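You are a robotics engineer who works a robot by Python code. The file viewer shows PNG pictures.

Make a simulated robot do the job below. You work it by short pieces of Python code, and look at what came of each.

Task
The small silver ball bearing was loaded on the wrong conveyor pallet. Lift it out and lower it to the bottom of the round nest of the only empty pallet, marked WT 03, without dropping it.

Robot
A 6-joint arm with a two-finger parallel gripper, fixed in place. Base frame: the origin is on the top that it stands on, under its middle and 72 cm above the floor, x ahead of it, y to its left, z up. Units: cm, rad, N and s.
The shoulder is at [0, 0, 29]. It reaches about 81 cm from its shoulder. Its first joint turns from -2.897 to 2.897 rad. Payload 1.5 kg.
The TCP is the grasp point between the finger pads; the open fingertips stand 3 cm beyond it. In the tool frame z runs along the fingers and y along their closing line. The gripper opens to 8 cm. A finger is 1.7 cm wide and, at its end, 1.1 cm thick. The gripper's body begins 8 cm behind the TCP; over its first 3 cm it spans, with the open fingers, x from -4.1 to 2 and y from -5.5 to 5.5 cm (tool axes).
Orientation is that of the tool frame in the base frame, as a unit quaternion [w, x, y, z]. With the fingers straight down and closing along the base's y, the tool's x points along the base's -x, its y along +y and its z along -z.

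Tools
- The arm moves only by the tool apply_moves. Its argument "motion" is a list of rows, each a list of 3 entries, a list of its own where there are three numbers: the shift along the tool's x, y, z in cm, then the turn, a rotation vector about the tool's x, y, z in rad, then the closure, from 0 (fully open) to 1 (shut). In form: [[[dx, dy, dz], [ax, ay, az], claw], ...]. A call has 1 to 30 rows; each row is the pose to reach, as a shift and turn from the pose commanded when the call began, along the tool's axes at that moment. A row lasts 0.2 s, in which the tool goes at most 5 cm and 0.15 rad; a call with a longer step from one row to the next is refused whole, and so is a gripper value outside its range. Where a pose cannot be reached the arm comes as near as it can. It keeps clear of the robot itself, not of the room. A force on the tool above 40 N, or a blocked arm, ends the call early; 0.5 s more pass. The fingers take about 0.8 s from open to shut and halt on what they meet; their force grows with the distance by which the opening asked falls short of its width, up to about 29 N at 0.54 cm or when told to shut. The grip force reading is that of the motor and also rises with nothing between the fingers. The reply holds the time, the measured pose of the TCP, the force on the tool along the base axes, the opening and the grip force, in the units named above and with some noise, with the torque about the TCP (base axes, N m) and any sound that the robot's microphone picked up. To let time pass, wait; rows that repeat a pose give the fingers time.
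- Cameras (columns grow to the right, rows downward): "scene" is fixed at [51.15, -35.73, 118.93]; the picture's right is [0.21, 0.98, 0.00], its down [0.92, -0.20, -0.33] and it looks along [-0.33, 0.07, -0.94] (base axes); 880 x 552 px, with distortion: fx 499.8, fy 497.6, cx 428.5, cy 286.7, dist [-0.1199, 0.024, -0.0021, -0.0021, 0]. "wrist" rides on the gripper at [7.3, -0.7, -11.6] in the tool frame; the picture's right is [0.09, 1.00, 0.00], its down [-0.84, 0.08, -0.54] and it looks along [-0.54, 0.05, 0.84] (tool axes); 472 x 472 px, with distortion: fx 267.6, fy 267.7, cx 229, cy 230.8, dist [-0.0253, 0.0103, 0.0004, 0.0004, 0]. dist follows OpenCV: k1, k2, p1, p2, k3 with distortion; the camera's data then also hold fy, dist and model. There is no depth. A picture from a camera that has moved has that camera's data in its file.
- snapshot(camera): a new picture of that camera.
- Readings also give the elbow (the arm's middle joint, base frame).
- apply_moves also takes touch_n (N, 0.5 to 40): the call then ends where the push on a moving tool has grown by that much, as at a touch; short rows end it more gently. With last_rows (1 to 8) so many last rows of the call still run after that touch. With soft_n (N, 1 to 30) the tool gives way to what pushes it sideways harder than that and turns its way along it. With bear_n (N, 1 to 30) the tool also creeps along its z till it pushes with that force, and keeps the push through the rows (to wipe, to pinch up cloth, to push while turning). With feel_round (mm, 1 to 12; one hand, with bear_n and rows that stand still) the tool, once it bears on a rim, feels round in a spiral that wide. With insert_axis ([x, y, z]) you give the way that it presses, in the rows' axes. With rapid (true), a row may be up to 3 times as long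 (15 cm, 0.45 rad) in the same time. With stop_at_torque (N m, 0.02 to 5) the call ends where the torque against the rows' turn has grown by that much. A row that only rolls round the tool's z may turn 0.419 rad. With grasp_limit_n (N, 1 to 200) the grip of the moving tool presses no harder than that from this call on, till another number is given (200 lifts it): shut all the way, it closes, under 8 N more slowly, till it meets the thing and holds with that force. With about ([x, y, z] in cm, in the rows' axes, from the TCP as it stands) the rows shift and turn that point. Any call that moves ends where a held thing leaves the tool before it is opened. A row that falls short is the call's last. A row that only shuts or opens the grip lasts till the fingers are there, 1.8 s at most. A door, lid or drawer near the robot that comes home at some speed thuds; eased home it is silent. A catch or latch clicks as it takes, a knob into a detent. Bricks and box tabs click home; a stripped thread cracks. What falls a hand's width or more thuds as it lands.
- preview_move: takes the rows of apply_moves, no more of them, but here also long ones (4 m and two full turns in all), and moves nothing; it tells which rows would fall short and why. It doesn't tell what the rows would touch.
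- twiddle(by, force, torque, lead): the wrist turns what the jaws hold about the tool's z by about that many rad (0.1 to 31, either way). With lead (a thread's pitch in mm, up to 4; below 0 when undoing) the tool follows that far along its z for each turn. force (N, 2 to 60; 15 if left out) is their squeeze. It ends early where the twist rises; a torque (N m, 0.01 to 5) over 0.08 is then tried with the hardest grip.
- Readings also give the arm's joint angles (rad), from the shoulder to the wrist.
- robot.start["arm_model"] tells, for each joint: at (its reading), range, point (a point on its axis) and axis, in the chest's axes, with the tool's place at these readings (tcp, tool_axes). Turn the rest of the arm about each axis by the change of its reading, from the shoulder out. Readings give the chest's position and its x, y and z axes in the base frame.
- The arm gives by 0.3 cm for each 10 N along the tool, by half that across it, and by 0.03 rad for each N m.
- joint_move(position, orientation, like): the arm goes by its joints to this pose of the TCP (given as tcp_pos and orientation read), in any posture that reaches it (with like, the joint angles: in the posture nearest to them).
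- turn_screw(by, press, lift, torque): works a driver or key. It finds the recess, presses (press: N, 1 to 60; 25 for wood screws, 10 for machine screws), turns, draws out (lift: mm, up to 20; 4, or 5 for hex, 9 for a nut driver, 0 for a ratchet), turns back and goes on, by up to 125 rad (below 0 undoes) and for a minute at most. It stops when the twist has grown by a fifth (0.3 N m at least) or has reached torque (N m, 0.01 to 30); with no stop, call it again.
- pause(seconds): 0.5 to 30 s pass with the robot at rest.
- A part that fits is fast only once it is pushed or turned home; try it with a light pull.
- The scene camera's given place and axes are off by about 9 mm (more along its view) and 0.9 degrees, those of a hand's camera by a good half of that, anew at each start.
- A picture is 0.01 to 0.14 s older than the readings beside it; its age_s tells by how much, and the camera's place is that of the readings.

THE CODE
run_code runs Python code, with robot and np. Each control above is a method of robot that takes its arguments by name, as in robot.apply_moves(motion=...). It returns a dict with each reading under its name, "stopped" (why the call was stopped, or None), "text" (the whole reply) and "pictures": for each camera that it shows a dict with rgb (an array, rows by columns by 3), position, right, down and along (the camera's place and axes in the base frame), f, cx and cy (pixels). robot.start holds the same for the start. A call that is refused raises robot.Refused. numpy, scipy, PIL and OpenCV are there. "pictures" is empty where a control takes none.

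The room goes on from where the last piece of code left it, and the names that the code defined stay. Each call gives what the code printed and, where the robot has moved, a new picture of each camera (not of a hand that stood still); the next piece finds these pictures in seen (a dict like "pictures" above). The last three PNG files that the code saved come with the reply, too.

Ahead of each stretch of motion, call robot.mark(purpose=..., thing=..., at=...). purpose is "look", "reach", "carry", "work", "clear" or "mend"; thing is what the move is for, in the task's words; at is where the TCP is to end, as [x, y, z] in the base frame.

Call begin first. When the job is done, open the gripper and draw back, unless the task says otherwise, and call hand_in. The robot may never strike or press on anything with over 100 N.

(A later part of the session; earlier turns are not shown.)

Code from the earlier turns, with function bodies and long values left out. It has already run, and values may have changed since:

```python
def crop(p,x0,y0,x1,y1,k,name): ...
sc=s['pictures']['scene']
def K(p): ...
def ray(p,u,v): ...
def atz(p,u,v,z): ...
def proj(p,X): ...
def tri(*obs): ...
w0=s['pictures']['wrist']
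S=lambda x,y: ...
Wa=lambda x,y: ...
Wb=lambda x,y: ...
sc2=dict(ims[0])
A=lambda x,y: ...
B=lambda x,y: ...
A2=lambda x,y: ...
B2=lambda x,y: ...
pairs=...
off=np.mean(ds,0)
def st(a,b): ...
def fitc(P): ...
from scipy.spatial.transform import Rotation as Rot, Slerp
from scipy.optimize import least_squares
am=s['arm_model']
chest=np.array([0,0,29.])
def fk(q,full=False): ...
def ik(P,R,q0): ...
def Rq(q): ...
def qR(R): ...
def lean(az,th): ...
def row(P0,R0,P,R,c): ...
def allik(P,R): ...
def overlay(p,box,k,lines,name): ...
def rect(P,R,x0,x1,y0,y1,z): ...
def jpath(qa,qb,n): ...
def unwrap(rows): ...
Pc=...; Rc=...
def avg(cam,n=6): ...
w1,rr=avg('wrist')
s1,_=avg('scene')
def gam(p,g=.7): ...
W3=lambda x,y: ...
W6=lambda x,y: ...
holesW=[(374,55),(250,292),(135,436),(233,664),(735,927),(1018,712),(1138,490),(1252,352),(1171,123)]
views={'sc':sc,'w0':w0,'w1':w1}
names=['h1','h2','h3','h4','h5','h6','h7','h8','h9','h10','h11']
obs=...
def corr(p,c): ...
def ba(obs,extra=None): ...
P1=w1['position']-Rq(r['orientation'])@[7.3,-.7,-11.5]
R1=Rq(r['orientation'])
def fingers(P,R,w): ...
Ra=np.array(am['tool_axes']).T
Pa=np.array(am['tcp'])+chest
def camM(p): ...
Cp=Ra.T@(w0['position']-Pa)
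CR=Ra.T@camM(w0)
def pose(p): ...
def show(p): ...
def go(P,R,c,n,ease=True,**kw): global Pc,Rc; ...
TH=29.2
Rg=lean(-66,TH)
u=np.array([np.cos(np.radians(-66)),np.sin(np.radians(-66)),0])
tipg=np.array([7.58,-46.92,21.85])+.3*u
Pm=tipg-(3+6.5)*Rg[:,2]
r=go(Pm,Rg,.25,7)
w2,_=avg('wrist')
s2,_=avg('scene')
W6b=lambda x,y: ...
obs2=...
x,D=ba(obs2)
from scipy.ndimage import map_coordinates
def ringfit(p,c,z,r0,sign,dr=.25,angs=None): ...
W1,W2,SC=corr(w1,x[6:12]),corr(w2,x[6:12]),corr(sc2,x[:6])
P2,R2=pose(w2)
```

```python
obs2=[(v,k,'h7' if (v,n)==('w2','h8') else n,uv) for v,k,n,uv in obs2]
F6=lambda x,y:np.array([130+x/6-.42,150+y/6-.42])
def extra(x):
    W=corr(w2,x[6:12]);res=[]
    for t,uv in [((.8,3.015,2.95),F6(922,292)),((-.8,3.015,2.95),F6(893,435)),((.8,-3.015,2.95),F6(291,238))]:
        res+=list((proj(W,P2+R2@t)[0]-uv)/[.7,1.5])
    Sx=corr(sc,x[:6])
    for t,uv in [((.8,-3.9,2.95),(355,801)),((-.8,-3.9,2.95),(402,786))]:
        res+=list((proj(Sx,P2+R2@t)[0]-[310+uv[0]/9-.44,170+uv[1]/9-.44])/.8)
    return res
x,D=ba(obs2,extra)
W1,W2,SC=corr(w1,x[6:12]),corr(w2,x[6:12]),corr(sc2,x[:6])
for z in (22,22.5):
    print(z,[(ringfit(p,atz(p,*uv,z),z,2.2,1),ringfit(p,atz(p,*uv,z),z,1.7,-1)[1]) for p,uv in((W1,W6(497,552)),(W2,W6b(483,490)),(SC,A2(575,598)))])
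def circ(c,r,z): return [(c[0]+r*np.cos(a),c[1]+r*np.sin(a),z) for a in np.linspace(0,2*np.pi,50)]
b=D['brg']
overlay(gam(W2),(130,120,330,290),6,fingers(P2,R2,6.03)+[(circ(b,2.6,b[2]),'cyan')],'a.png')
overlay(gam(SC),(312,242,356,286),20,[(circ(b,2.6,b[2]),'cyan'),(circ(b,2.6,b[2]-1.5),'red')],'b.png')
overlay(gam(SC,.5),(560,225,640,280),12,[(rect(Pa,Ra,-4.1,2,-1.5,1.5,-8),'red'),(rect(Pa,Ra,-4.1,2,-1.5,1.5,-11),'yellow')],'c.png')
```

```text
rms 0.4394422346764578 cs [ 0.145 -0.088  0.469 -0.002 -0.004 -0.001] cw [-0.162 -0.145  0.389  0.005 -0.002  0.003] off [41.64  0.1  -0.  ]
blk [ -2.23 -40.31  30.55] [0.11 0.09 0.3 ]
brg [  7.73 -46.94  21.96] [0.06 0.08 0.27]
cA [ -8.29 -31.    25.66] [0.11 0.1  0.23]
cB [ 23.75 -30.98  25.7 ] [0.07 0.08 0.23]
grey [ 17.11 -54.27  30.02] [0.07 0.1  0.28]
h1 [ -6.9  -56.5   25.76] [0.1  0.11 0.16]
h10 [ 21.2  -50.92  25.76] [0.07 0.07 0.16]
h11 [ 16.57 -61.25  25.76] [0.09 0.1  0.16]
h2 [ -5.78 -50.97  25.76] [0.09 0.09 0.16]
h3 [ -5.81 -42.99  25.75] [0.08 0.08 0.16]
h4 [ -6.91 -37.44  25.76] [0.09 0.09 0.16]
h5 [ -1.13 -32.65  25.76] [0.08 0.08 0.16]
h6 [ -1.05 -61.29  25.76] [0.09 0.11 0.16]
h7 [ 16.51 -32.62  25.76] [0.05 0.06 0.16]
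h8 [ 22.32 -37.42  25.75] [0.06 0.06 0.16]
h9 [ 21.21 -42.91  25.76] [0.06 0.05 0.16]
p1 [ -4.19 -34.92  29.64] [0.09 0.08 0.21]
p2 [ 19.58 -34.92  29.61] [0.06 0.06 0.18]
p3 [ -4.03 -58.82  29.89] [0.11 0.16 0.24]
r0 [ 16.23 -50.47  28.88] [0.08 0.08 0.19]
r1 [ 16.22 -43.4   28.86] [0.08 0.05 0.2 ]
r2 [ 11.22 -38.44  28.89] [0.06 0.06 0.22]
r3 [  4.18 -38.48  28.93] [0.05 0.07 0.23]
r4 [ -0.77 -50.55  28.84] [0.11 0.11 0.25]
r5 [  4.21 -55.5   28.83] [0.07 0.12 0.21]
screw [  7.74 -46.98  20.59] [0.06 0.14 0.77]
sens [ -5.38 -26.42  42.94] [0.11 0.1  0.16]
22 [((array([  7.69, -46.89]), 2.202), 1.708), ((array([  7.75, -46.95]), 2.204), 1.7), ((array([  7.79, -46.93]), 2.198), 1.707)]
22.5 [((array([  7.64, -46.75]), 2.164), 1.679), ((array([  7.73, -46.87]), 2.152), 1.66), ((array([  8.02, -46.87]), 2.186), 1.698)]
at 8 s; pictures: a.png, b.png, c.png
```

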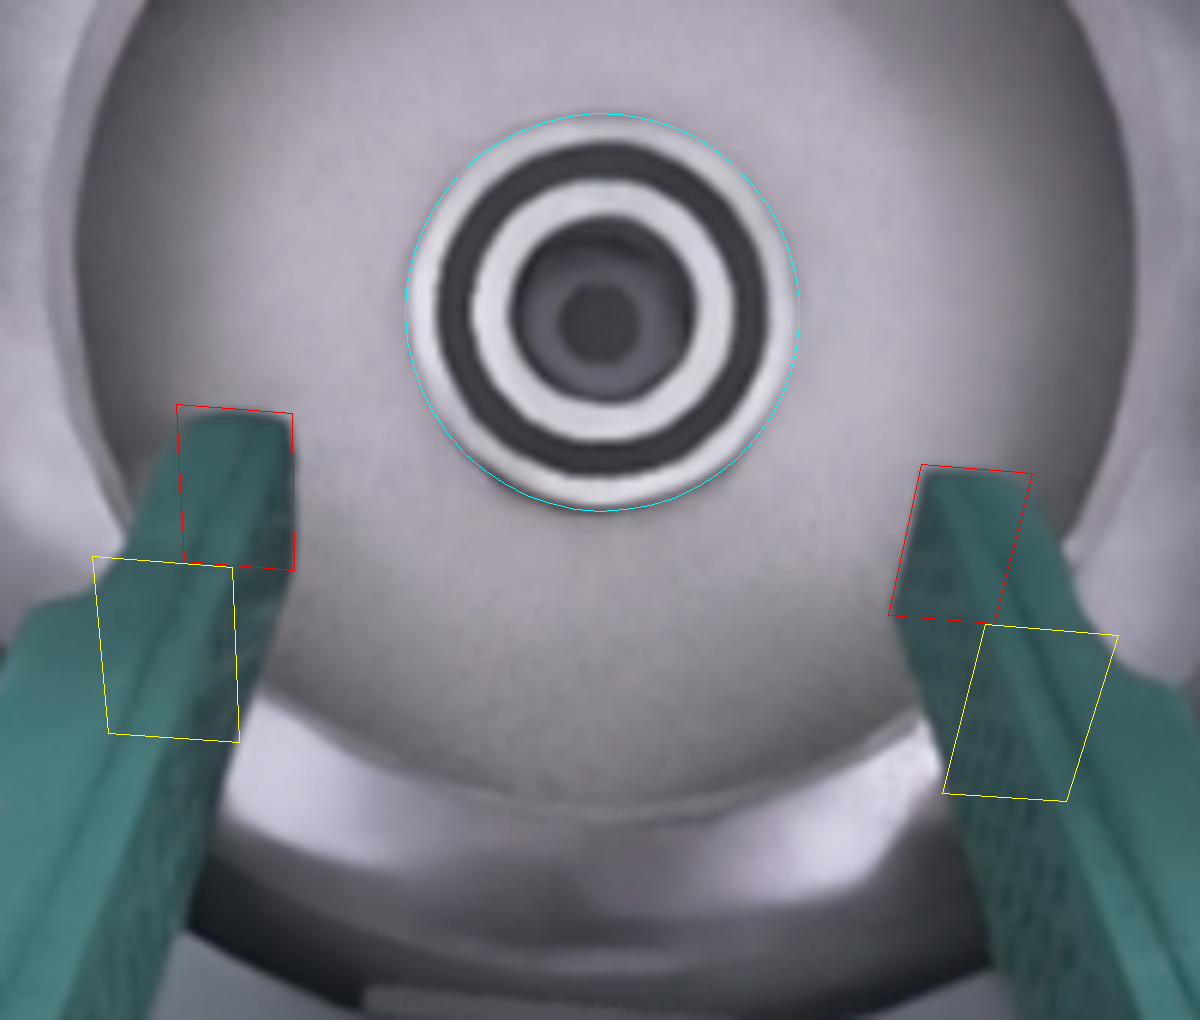

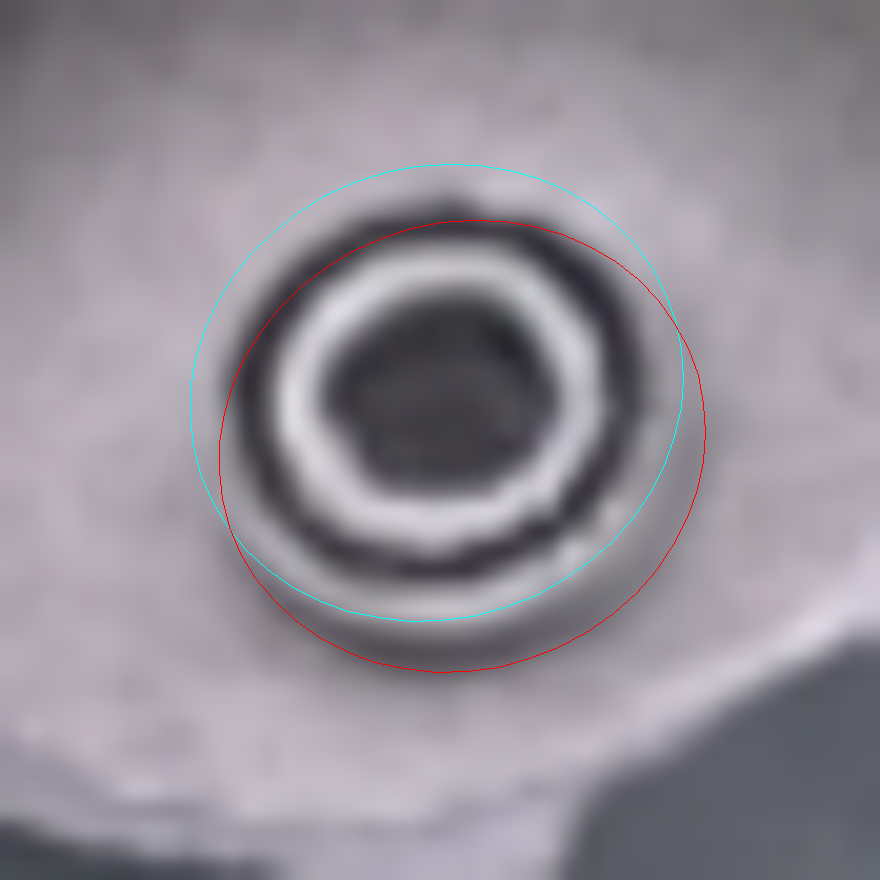

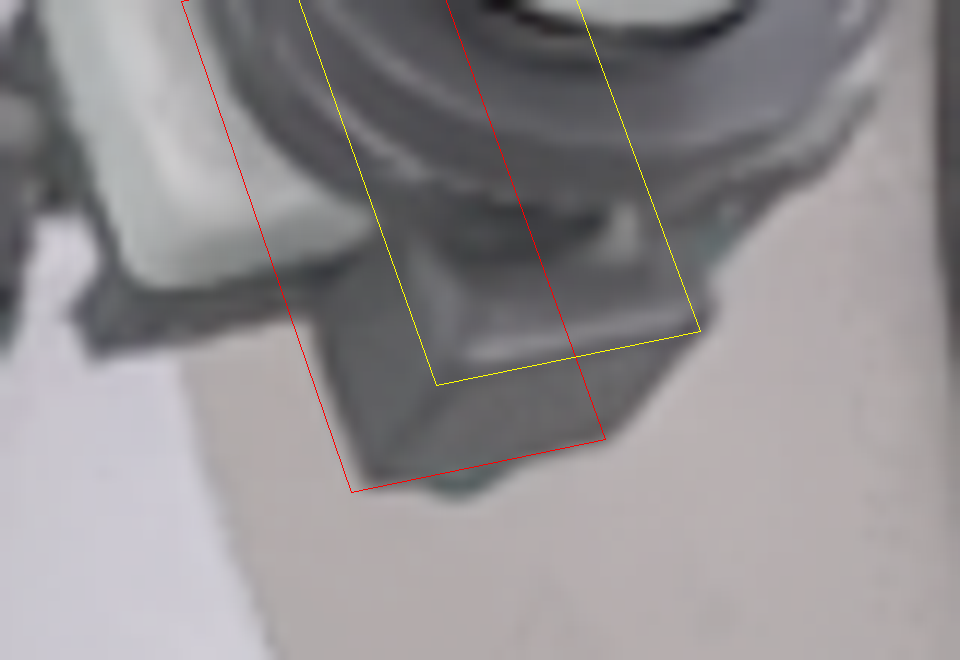

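```python
CS,CW=x[:6].copy(),x[6:12].copy();OFF=x[12:15].copy()
TH=29.0
Rg=lean(-66,TH)
tipg=np.array([7.75,-46.95,21.47])+.3*u
Pg=tipg-3*Rg[:,2]-np.array([.16,0,-.02])
robot.mark(purpose='reach',thing='small silver ball bearing',at=list(map(float,Pg)))
r=go(Pg,Rg,.25,14,touch_n=3)
w3,_=avg('wrist');s3,_=avg('scene');show(w3);print(tipg)
P3,R3=pose(w3);Wc=corr(w3,CW);b=np.array([7.75,-46.95,21.95])
print(ringfit(Wc,b,21.95,2.2,1),ringfit(Wc,b,21.95,1.7,-1),'brg in tool',R3.T@(b-P3))
overlay(gam(Wc),(130,120,330,290),6,fingers(P3,R3,6.03)+[(circ(b,2.6,b[2]),'cyan')],'a.png')
crop(gam(s3),290,170,410,295,8,'c.png')
```

```text
time_s: 11.9
tcp_pos: [7.12, -45.93, 24.13]
orientation: [0.137, 0.812, -0.528, 0.21]
wrist_force: [0.7, 0.1, 0.7]
moment: [0.11, 0.03, -0.04]
gripper_width: 6.03
gripper_force: 0.1
joint angles: [1.497, 0.278, 0.0, 1.892, 0.187, 0.599, 2.386]
elbow: [0.84, -11.2, 56.83]
joints allow a turn about the tool's z of: [0.524, -5.411]
chest position: [0.05, -0.03, 29.0]
chest axes: [[1.0, 0.0, 0.0], [0.0, 1.0, 0.0], [0.0, 0.0, 1.0]]
stopped in row 14: the force on the tool changed by as much as was asked; the commanded pose now lies on the row's line, as far along as the tool got
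tcp [  7.16 -45.67  24.16] tip [  7.76 -47.01  21.54] lean 29.11 az -65.9 y tilt -0.08 servo [  4.13 -38.85  29.15]
[  7.87202099 -47.22406364  21.47      ]
(array([  7.7 , -46.89]), 2.206) (array([  7.7 , -46.89]), 1.692) brg in tool [ 0.15289002 -0.01672947  2.61093444]
at 12 s; pictures: scene, wrist, a.png, c.png
```

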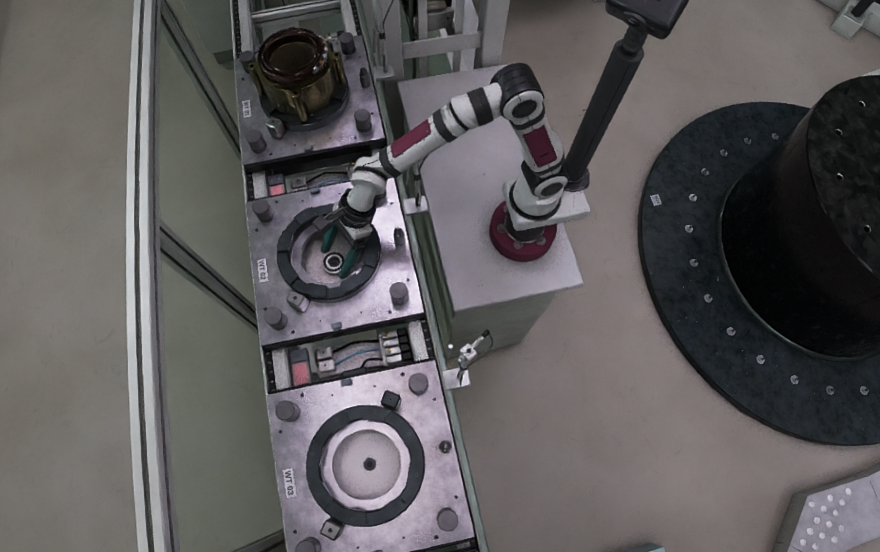

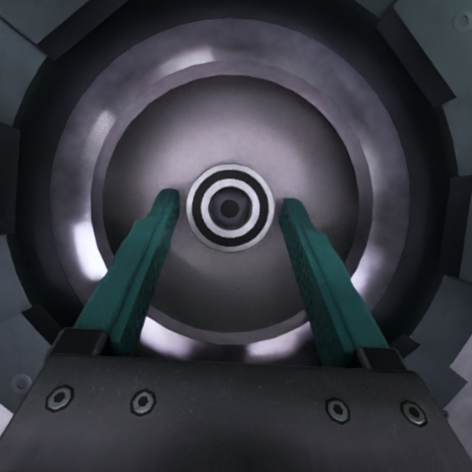

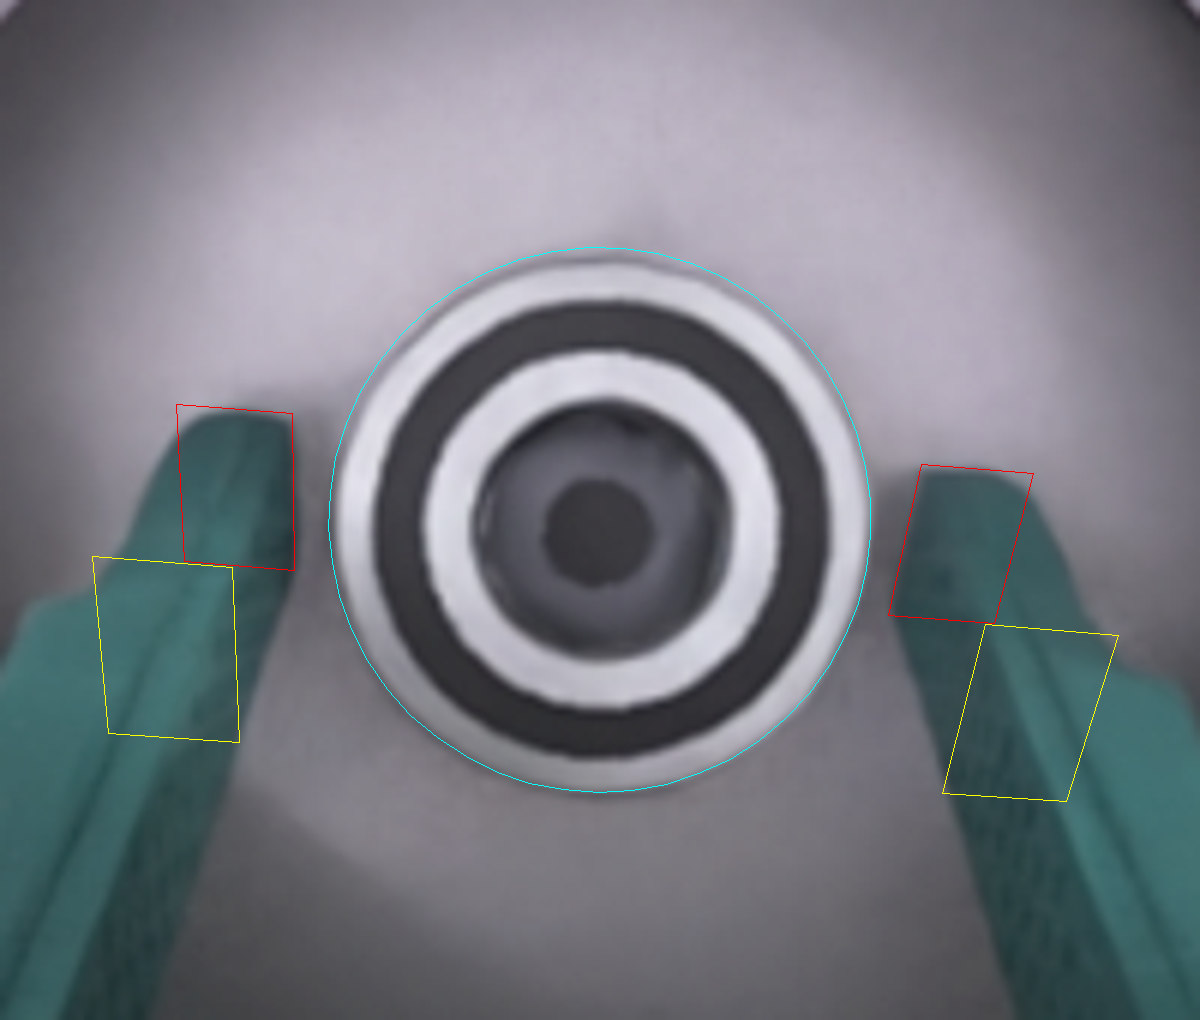

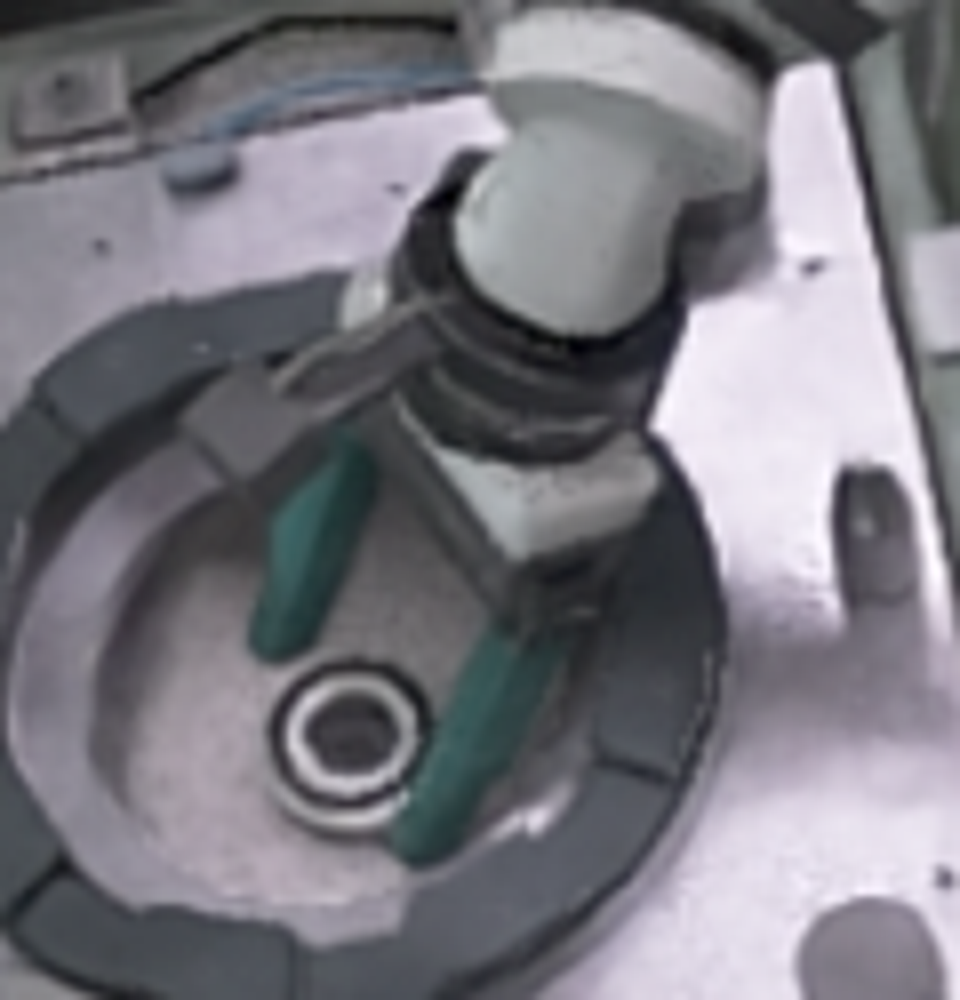

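```python
Pc=Pg-.18*Rg[:,2];Rc=Rg.copy()
Rn=lean(-66,28.7);Pn=Pc+3*Rc[:,2]+.2*u+[0,0,.0]-3*Rn[:,2]
robot.mark(purpose='reach',thing='small silver ball bearing',at=list(map(float,Pn)))
r=robot.apply_moves(motion=[row(Pc,Rc,Pn,Rn,.25),row(Pc,Rc,Pn,Rn,1)],grasp_limit_n=20);print(r['text']);Pc,Rc=Pn,Rn
w4,_=avg('wrist');show(w4)
P4,R4=pose(w4);Wc=corr(w4,CW)
print(ringfit(Wc,b,21.95,2.2,1),ringfit(Wc,b,21.95,1.7,-1),'brg in tool',R4.T@(b-P4))
overlay(gam(Wc),(130,120,330,290),6,fingers(P4,R4,r['gripper_width'])+[(circ(b,2.6,b[2]),'cyan')],'a.png')
```

```text
time_s: 13.4
tcp_pos: [7.06, -46.09, 24.0]
orientation: [0.133, 0.812, -0.529, 0.207]
wrist_force: [-0.7, 0.2, 0.1]
moment: [-0.01, -0.03, 0.0]
gripper_width: 5.12
gripper_force: 17.4
joint angles: [1.494, 0.286, 0.0, 1.873, 0.166, 0.618, 2.4]
elbow: [0.93, -11.33, 56.89]
joints allow a turn about the tool's z of: [0.524, -5.411]
chest position: [0.05, -0.03, 29.0]
chest axes: [[1.0, 0.0, 0.0], [0.0, 1.0, 0.0], [0.0, 0.0, 1.0]]
tcp [  7.17 -45.89  24.14] tip [  7.77 -47.2   21.51] lean 28.58 az -65.6 y tilt -0.28 servo [  4.14 -39.11  29.21]
(array([  7.61, -46.9 ]), 2.203) (array([  7.61, -46.9 ]), 1.692) brg in tool [ 0.00537645 -0.08646914  2.50072438]
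at 13 s; pictures: scene, wrist, a.png
```

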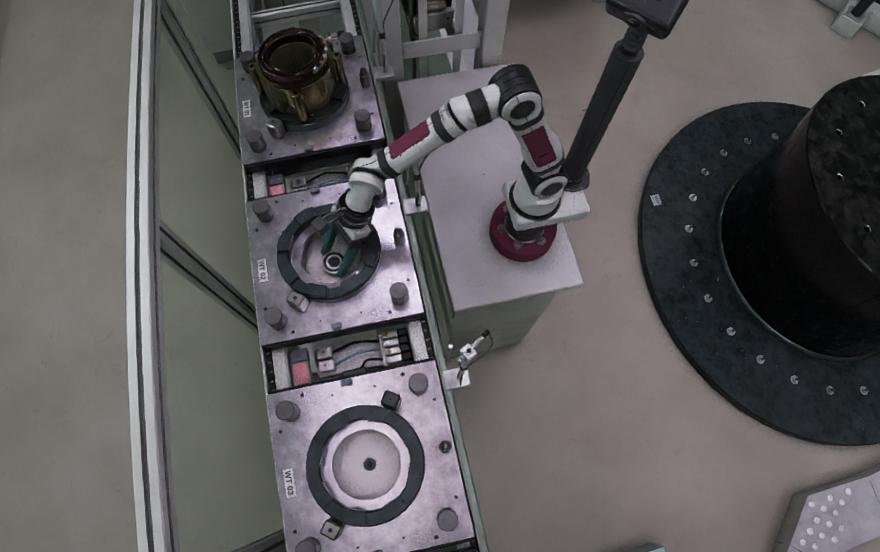

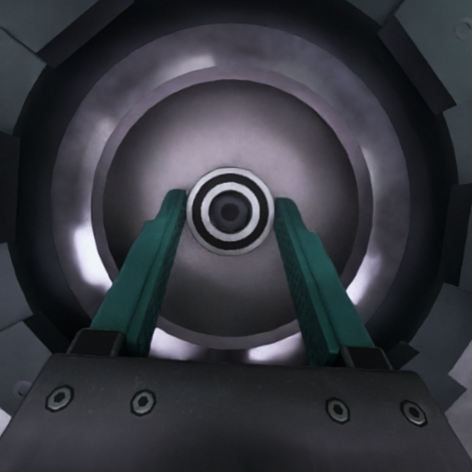

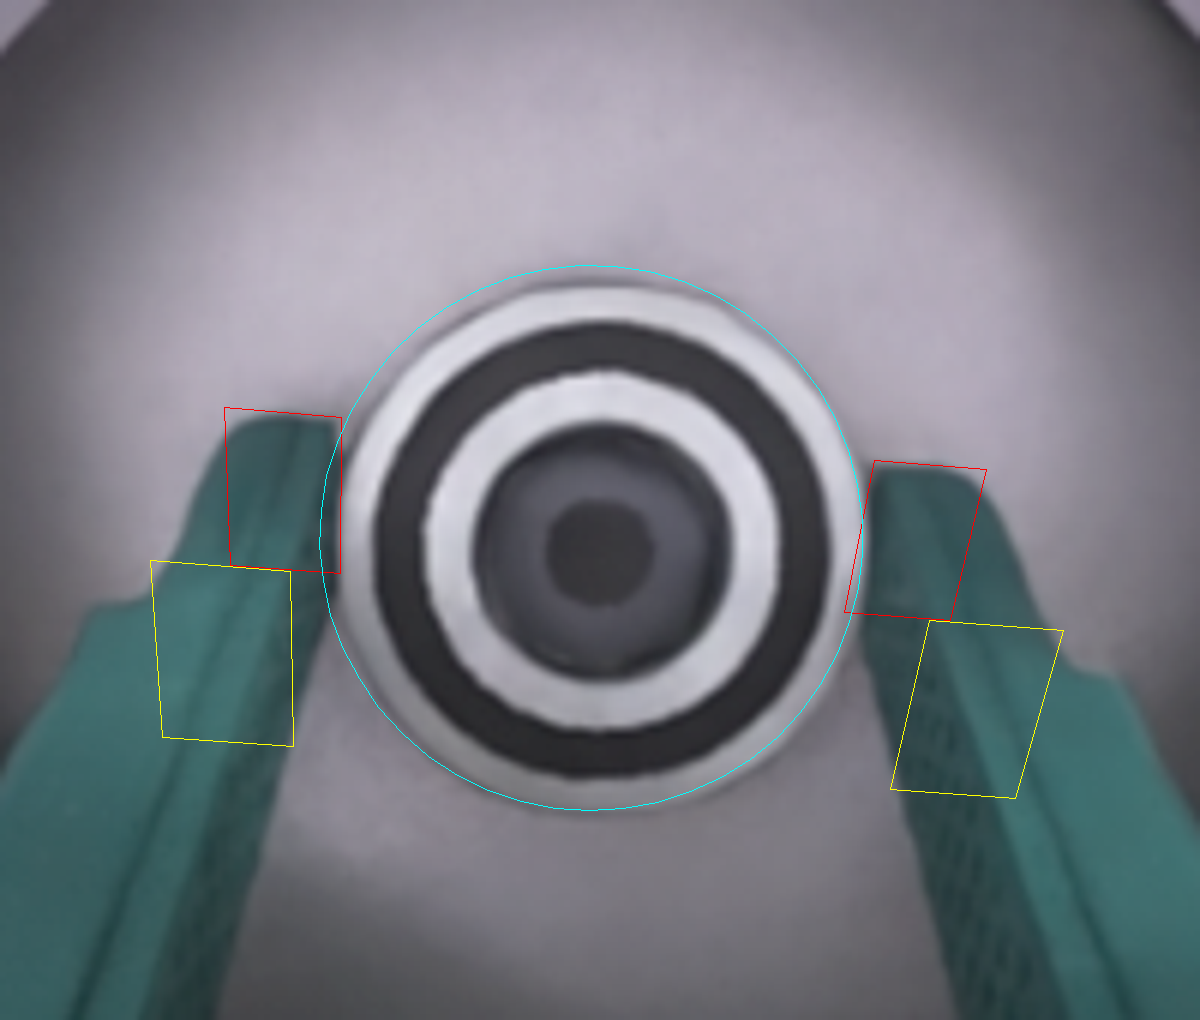

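```python
bt=R4.T@(np.array([7.61,-46.9,21.95])-P4);nt=R4.T@[0,0,1.]
def held(p):
    # the bearing as seen in the grasp picture's frame
    q=dict(corr(w4,CW));q['rgb']=p['rgb'];c=[7.61,-46.9]
    print('held',ringfit(q,c,21.95,2.2,1),ringfit(q,c,21.95,1.7,-1))
Pn=Pc+[0,0,1.5]
robot.mark(purpose='carry',thing='small silver ball bearing',at=list(map(float,Pn)))
r=go(Pn,Rc,1,4)
w5,_=avg('wrist');s5,_=avg('scene');show(w5);held(w5)
crop(gam(w5),130,120,330,290,6,'a.png')
P5,R5=pose(w5);b5=P5+R5@bt
overlay(gam(corr(s5,CS)),(305,230,365,290),15,[(circ(b5,2.6,b5[2]),'cyan'),(circ(b5,2.6,b5[2]-1.5),'red')],'b.png')
SC=corr(sc2,CS)
for q in [(443,483),(435,485),(448,425),(500,383),(552,438),(505,483)]: print(atz(SC,*S(*q)[1:],42.2).round(2))
```

```text
time_s: 14.5
tcp_pos: [7.14, -46.09, 25.65]
orientation: [0.134, 0.812, -0.528, 0.208]
wrist_force: [-0.2, 0.4, -1.2]
moment: [0.0, 0.01, 0.01]
gripper_width: 5.12
gripper_force: 17.1
joint angles: [1.496, 0.264, 0.0, 1.843, 0.122, 0.677, 2.416]
elbow: [0.81, -10.68, 56.93]
joints allow a turn about the tool's z of: [0.524, -5.411]
chest position: [0.05, -0.03, 29.0]
chest axes: [[1.0, 0.0, 0.0], [0.0, 1.0, 0.0], [0.0, 0.0, 1.0]]
tcp [  7.29 -45.91  25.78] tip [  7.87 -47.22  23.14] lean 28.53 az -65.8 y tilt -0.09 servo [  4.26 -39.13  30.85]
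held (array([  7.61, -46.9 ]), 2.203) (array([  7.61, -46.9 ]), 1.693)
[ 37.34 -28.13  42.2 ]
[ 37.35 -28.34  42.2 ]
[ 35.88 -27.65  42.2 ]
[ 35.08 -26.08  42.2 ]
[ 36.79 -25.1   42.2 ]
[ 37.68 -26.57  42.2 ]
at 15 s; pictures: scene, wrist, a.png, b.png
```

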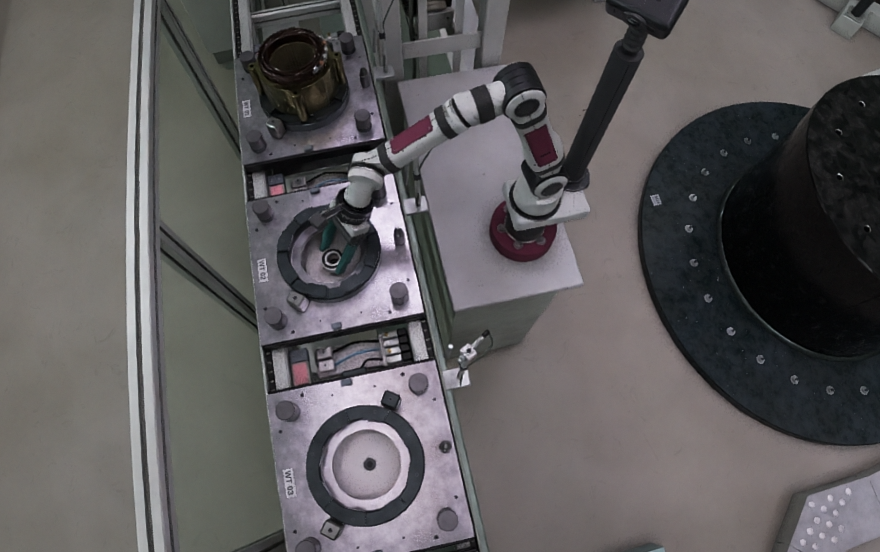

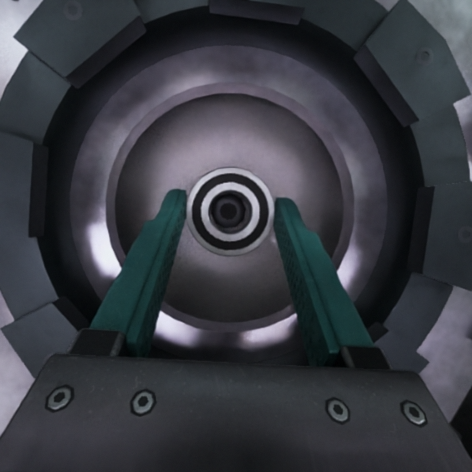

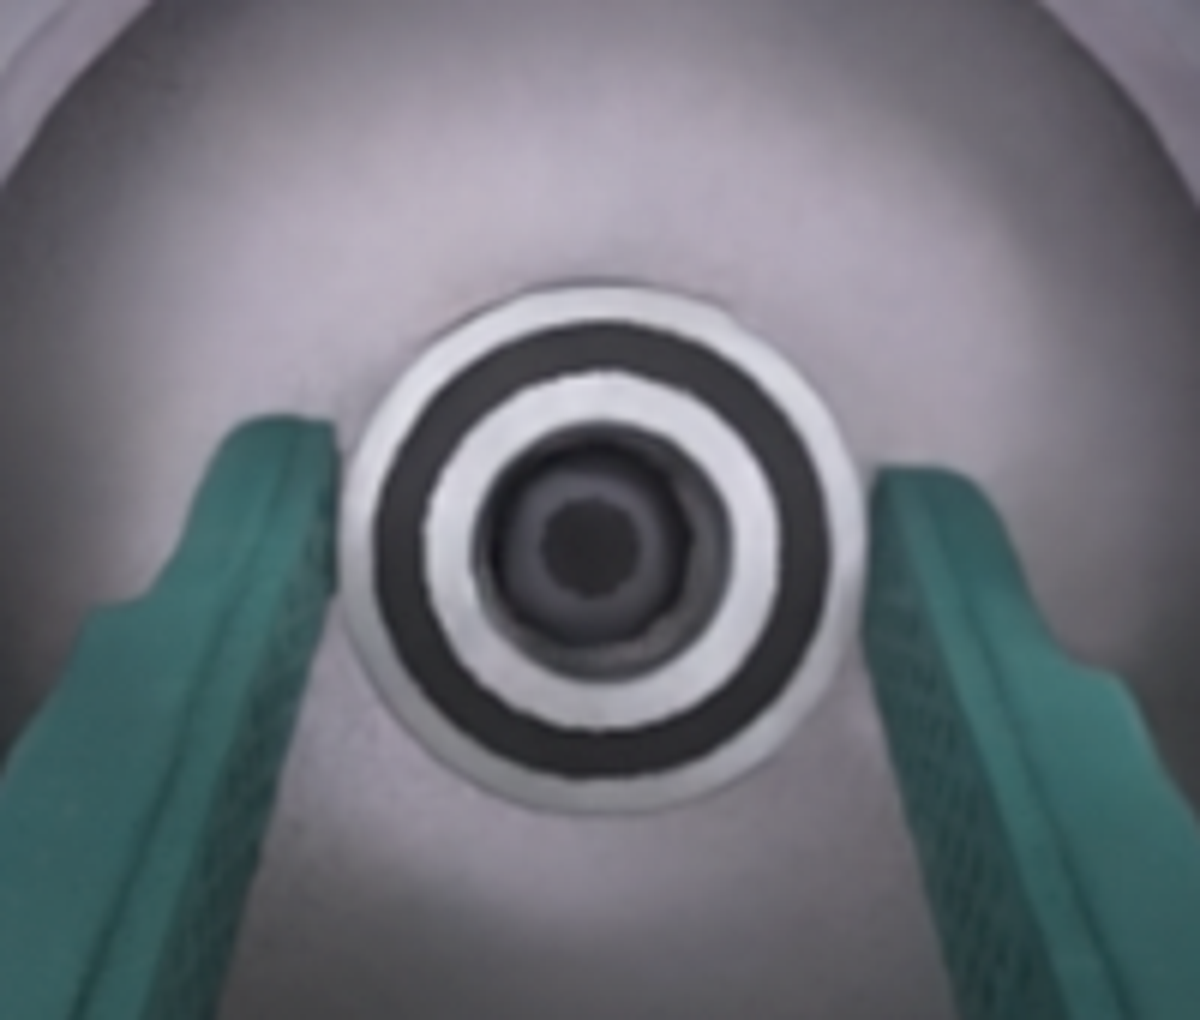

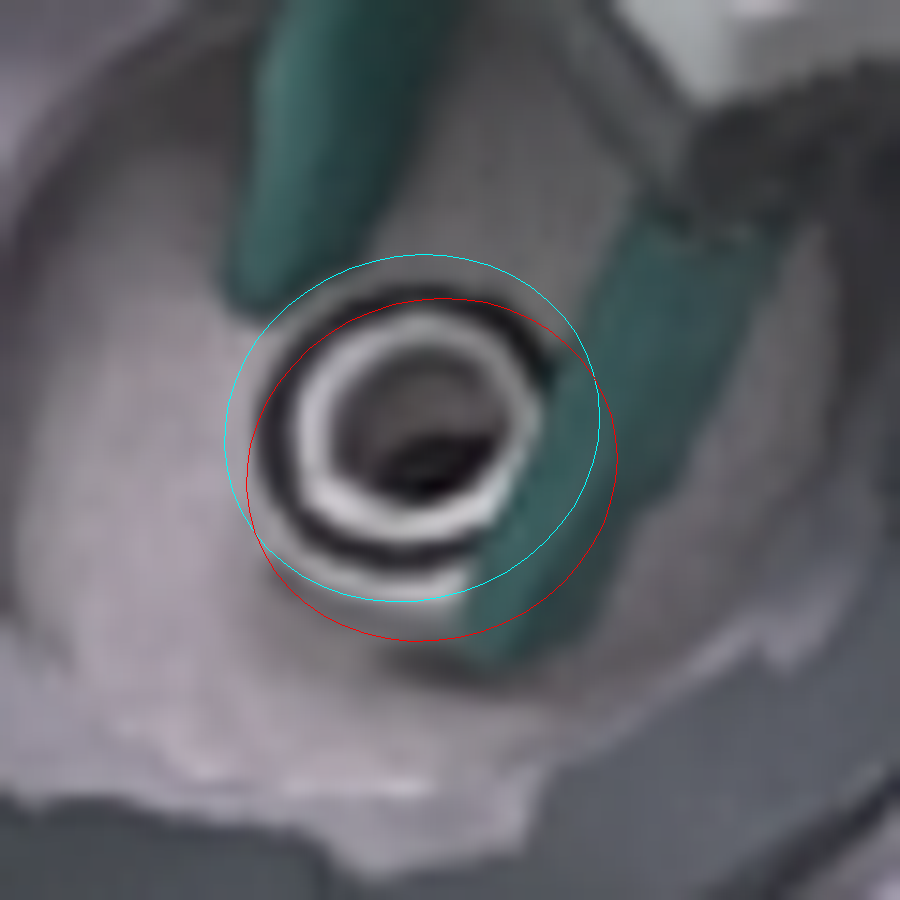

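```python
for z in (20.45,20.7,21,21.5): print(z,np.linalg.norm(atz(corr(s5,CS),305+445/15-.47,230+437/15-.47,z)[:2]-[7.75,-46.95]))
from scipy.interpolate import BSpline
C3=np.array([7.72,-46.93,21.95])+OFF;print(C3)
u3=np.array([1,-1,0])/2**.5
bc=Pc+Rc@bt
end=C3-3.2*u3+[0,0,8]
ctrl=np.array([bc,bc+[0,0,6],[7.7,-46.7,35.5],[18,-46.3,36],[36,-45.3,36],[45.2,-43.8,36],end+[-.6,.5,2.2],end])
n=len(ctrl);sp=BSpline(np.r_[[0]*3,np.linspace(0,1,n-2),[1]*3],ctrl,3)
tt=np.linspace(0,1,600);pp=sp(tt);d=np.r_[0,np.cumsum(np.linalg.norm(np.diff(pp,axis=0),axis=1))]
ts=np.arange(1,31)/30;ts=.25*ts+.75*(3*ts**2-2*ts**3)
def segd(p,a,b):
    t=np.clip((p-a)@(b-a)/((b-a)@(b-a)),0,1);return np.linalg.norm(a+t*(b-a)-p)
sens=np.array([[37.35,-28.35,42.5],[35.9,-27.65,43],[34.2,-23,43.3]]);sens=np.r_[sens,sens-OFF]
q=np.array(r['joint angles']);rows=[]
def chk(P,R):
    global q
    q,e=ik(P,R,q);_,_,J,_=fk(q,True)
    print((P+R@bt).round(1),q.round(2),round(e,2),'forearm',round(min(segd(p,J[4],J[5]) for p in sens),1),'hand',round(min(segd(p,J[5],P) for p in sens),1))
for t in ts:
    bp=sp(np.interp(t*d[-1],d,tt));f=np.clip((t-.15)/.75,0,1);f=3*f*f-2*f**3
    R=lean(-66+21*f,28.7+1.3*f);P=bp-R@bt;rows.append(row(Pc,Rc,P,R,1));chk(P,R)
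Pe,Re=P,R
print(robot.preview_move(motion=rows)['text'])
for h,th in((4,30),(1.3,29.5),(0,28.7)):
    R=lean(-45,th);chk(C3+[0,0,h]-(1 if h>3 else 0)*u3-R@bt,R)
```

```text
20.45 1.2021409624924544
20.7 1.0923338967472127
21 0.962738478724316
21.5 0.7551728554146591
[ 49.35727769 -46.83296066  21.94987373]
[  7.6 -47.   24.2] [1.49 0.25 0.   1.83 0.11 0.69 2.42] 0.0 forearm 9.6 hand 11.0
[  7.6 -47.   25. ] [1.49 0.24 0.   1.82 0.09 0.73 2.42] 0.0 forearm 10.1 hand 11.3
[  7.6 -47.   26. ] [1.49 0.23 0.   1.79 0.07 0.76 2.43] 0.0 forearm 10.7 hand 11.8
[  7.6 -47.   27.2] [1.49 0.22 0.   1.77 0.04 0.81 2.43] 0.0 forearm 11.4 hand 12.3
[  7.7 -47.   28.7] [1.49 0.2  0.   1.73 0.01 0.87 2.44] 0.0 forearm 12.3 hand 13.0
[  7.8 -46.9  30.3] [ 1.49  0.19  0.    1.69 -0.02  0.93  2.44] 0.0 forearm 13.5 hand 13.8
[  8.2 -46.9  32. ] [ 1.48  0.18  0.    1.64 -0.06  0.99  2.45] 0.0 forearm 14.8 hand 14.8
[  9.  -46.8  33.7] [ 1.46  0.17  0.    1.59 -0.1   1.06  2.47] 0.0 forearm 16.3 hand 16.0
[ 10.6 -46.6  34.9] [ 1.41  0.17  0.    1.55 -0.13  1.1   2.5 ] 0.0 forearm 17.7 hand 17.4
[ 12.7 -46.5  35.5] [ 1.36  0.18  0.    1.52 -0.16  1.12  2.54] 0.0 forearm 18.9 hand 18.9
[ 14.9 -46.4  35.7] [ 1.31  0.2   0.    1.49 -0.19  1.13  2.58] 0.0 forearm 19.9 hand 20.5
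[ 17.1 -46.3  35.9] [ 1.26  0.22  0.    1.46 -0.2   1.14  2.61] 0.0 forearm 20.8 hand 22.1
[ 19.5 -46.2  35.9] [ 1.21  0.24  0.    1.42 -0.22  1.15  2.64] 0.0 forearm 21.6 hand 23.7
[ 21.9 -46.1  36. ] [ 1.16  0.27  0.    1.39 -0.23  1.15  2.66] 0.0 forearm 22.4 hand 21.9
[ 24.2 -45.9  36. ] [ 1.11  0.3   0.    1.34 -0.24  1.17  2.67] 0.0 forearm 23.2 hand 20.3
[ 26.6 -45.8  36. ] [ 1.07  0.34  0.    1.29 -0.26  1.18  2.68] 0.0 forearm 23.5 hand 18.7
[ 29.  -45.6  36. ] [ 1.03  0.38  0.    1.23 -0.27  1.2   2.69] 0.0 forearm 22.1 hand 17.3
[ 31.3 -45.5  36. ] [ 0.99  0.42  0.    1.17 -0.28  1.22  2.69] 0.0 forearm 20.9 hand 16.0
[ 33.6 -45.3  36. ] [ 0.95  0.47  0.    1.09 -0.3   1.25  2.69] 0.0 forearm 19.8 hand 14.9
[ 35.8 -45.1  36. ] [ 0.92  0.52  0.    1.01 -0.31  1.29  2.7 ] 0.0 forearm 18.7 hand 14.1
[ 38.  -44.9  36. ] [ 0.88  0.57  0.    0.93 -0.34  1.32  2.7 ] 0.0 forearm 17.7 hand 13.3
[ 40.  -44.6  35.9] [ 0.85  0.63  0.    0.83 -0.36  1.37  2.7 ] 0.0 forearm 16.6 hand 12.7
[ 41.8 -44.4  35.7] [ 0.82  0.69  0.    0.74 -0.39  1.41  2.71] 0.0 forearm 15.5 hand 12.3
[ 43.5 -44.2  35.2] [ 0.79  0.75  0.    0.64 -0.42  1.45  2.72] 0.0 forearm 14.3 hand 12.0
[ 44.9 -44.   34.4] [ 0.77  0.8   0.    0.58 -0.43  1.47  2.73] 0.0 forearm 12.9 hand 11.8
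[ 45.8 -44.1  33.3] [ 0.76  0.83  0.    0.57 -0.43  1.45  2.75] 0.0 forearm 11.7 hand 11.5
[ 46.4 -44.2  32.2] [ 0.75  0.84  0.    0.58 -0.42  1.42  2.77] 0.0 forearm 10.7 hand 11.2
[ 46.7 -44.3  31.2] [ 0.75  0.85  0.    0.59 -0.41  1.38  2.78] 0.0 forearm 10.0 hand 11.0
[ 46.9 -44.5  30.5] [ 0.75  0.86  0.    0.61 -0.4   1.36  2.79] 0.0 forearm 9.4 hand 10.8
[ 47.1 -44.6  29.9] [ 0.75  0.87  0.    0.61 -0.4   1.34  2.8 ] 0.0 forearm 9.0 hand 10.7
every row is in reach
[ 48.7 -46.1  25.9] [ 0.75  1.01  0.    0.49 -0.39  1.32  2.81] 0.0 forearm 5.8 hand 10.7
[ 49.4 -46.8  23.2] [ 0.75  1.11  0.    0.38 -0.4   1.34  2.8 ] 0.0 forearm 4.5 hand 10.7
[ 49.4 -46.8  21.9] [ 0.75  1.13  0.    0.39 -0.39  1.33  2.8 ] 0.0 forearm 4.4 hand 10.8
at 15 s; pictures: scene, wrist
```

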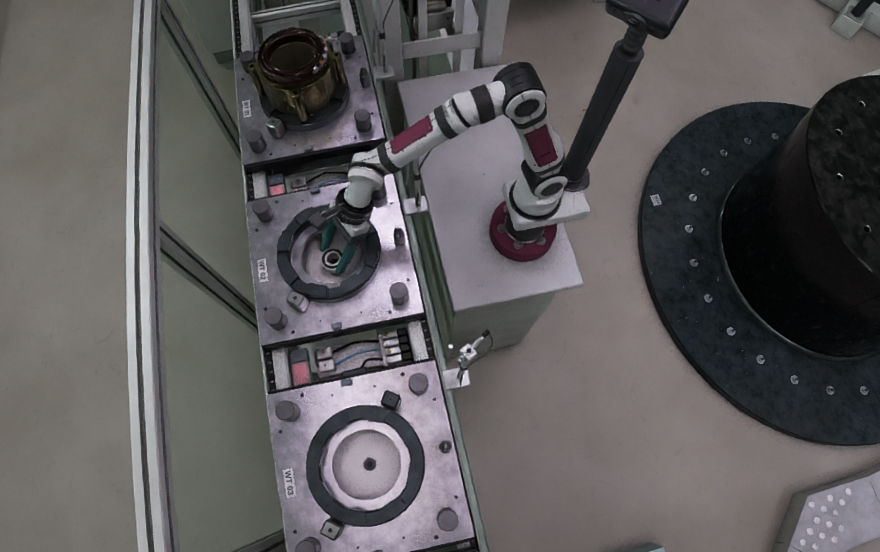

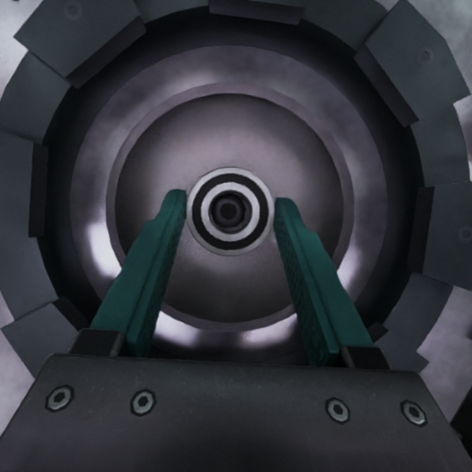

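```python
robot.mark(purpose='carry',thing='small silver ball bearing',at=list(map(float,Pe)))
r=robot.apply_moves(motion=rows);print(r['text']);Pc,Rc=Pe.copy(),Re.copy()
w6,_=avg('wrist');s6,_=avg('scene');show(w6);held(w6)
P6,R6=pose(w6);b6=P6+R6@bt;print(b6,Pc+Rc@bt)
Wc=corr(w6,CW)
overlay(gam(Wc),(0,0,472,380),3,[(circ(D['r%d'%i]+OFF,.3,D['r%d'%i][2]),'red') for i in range(6)]+[(circ(C3,1.05,20.7),'cyan')],'a.png')
crop(gam(s6),310,290,530,510,5,'b.png')
```

```text
time_s: 20.9
tcp_pos: [46.19, -43.9, 31.85]
orientation: [0.099, 0.891, -0.373, 0.238]
wrist_force: [0.4, -0.4, -1.1]
moment: [0.01, 0.0, 0.0]
gripper_width: 5.12
gripper_force: 17.0
joint angles: [0.754, 0.869, 0.0, 0.62, -0.394, 1.333, 2.81]
elbow: [18.14, -17.0, 45.92]
joints allow a turn about the tool's z of: [0.175, -5.76]
chest position: [0.05, -0.03, 29.0]
chest axes: [[1.0, 0.0, 0.0], [0.0, 1.0, 0.0], [0.0, 0.0, 1.0]]
tcp [ 46.24 -43.74  31.87] tip [ 47.3  -44.8   29.28] lean 29.95 az -45.0 y tilt -0.25 servo [ 40.93 -38.38  36.76]
held (array([  7.61, -46.9 ]), 2.203) (array([  7.61, -46.9 ]), 1.692)
[ 47.04095728 -44.56953855  29.70887788] [ 47.09453599 -44.57021896  29.94987373]
at 21 s; pictures: scene, wrist, a.png, b.png
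```

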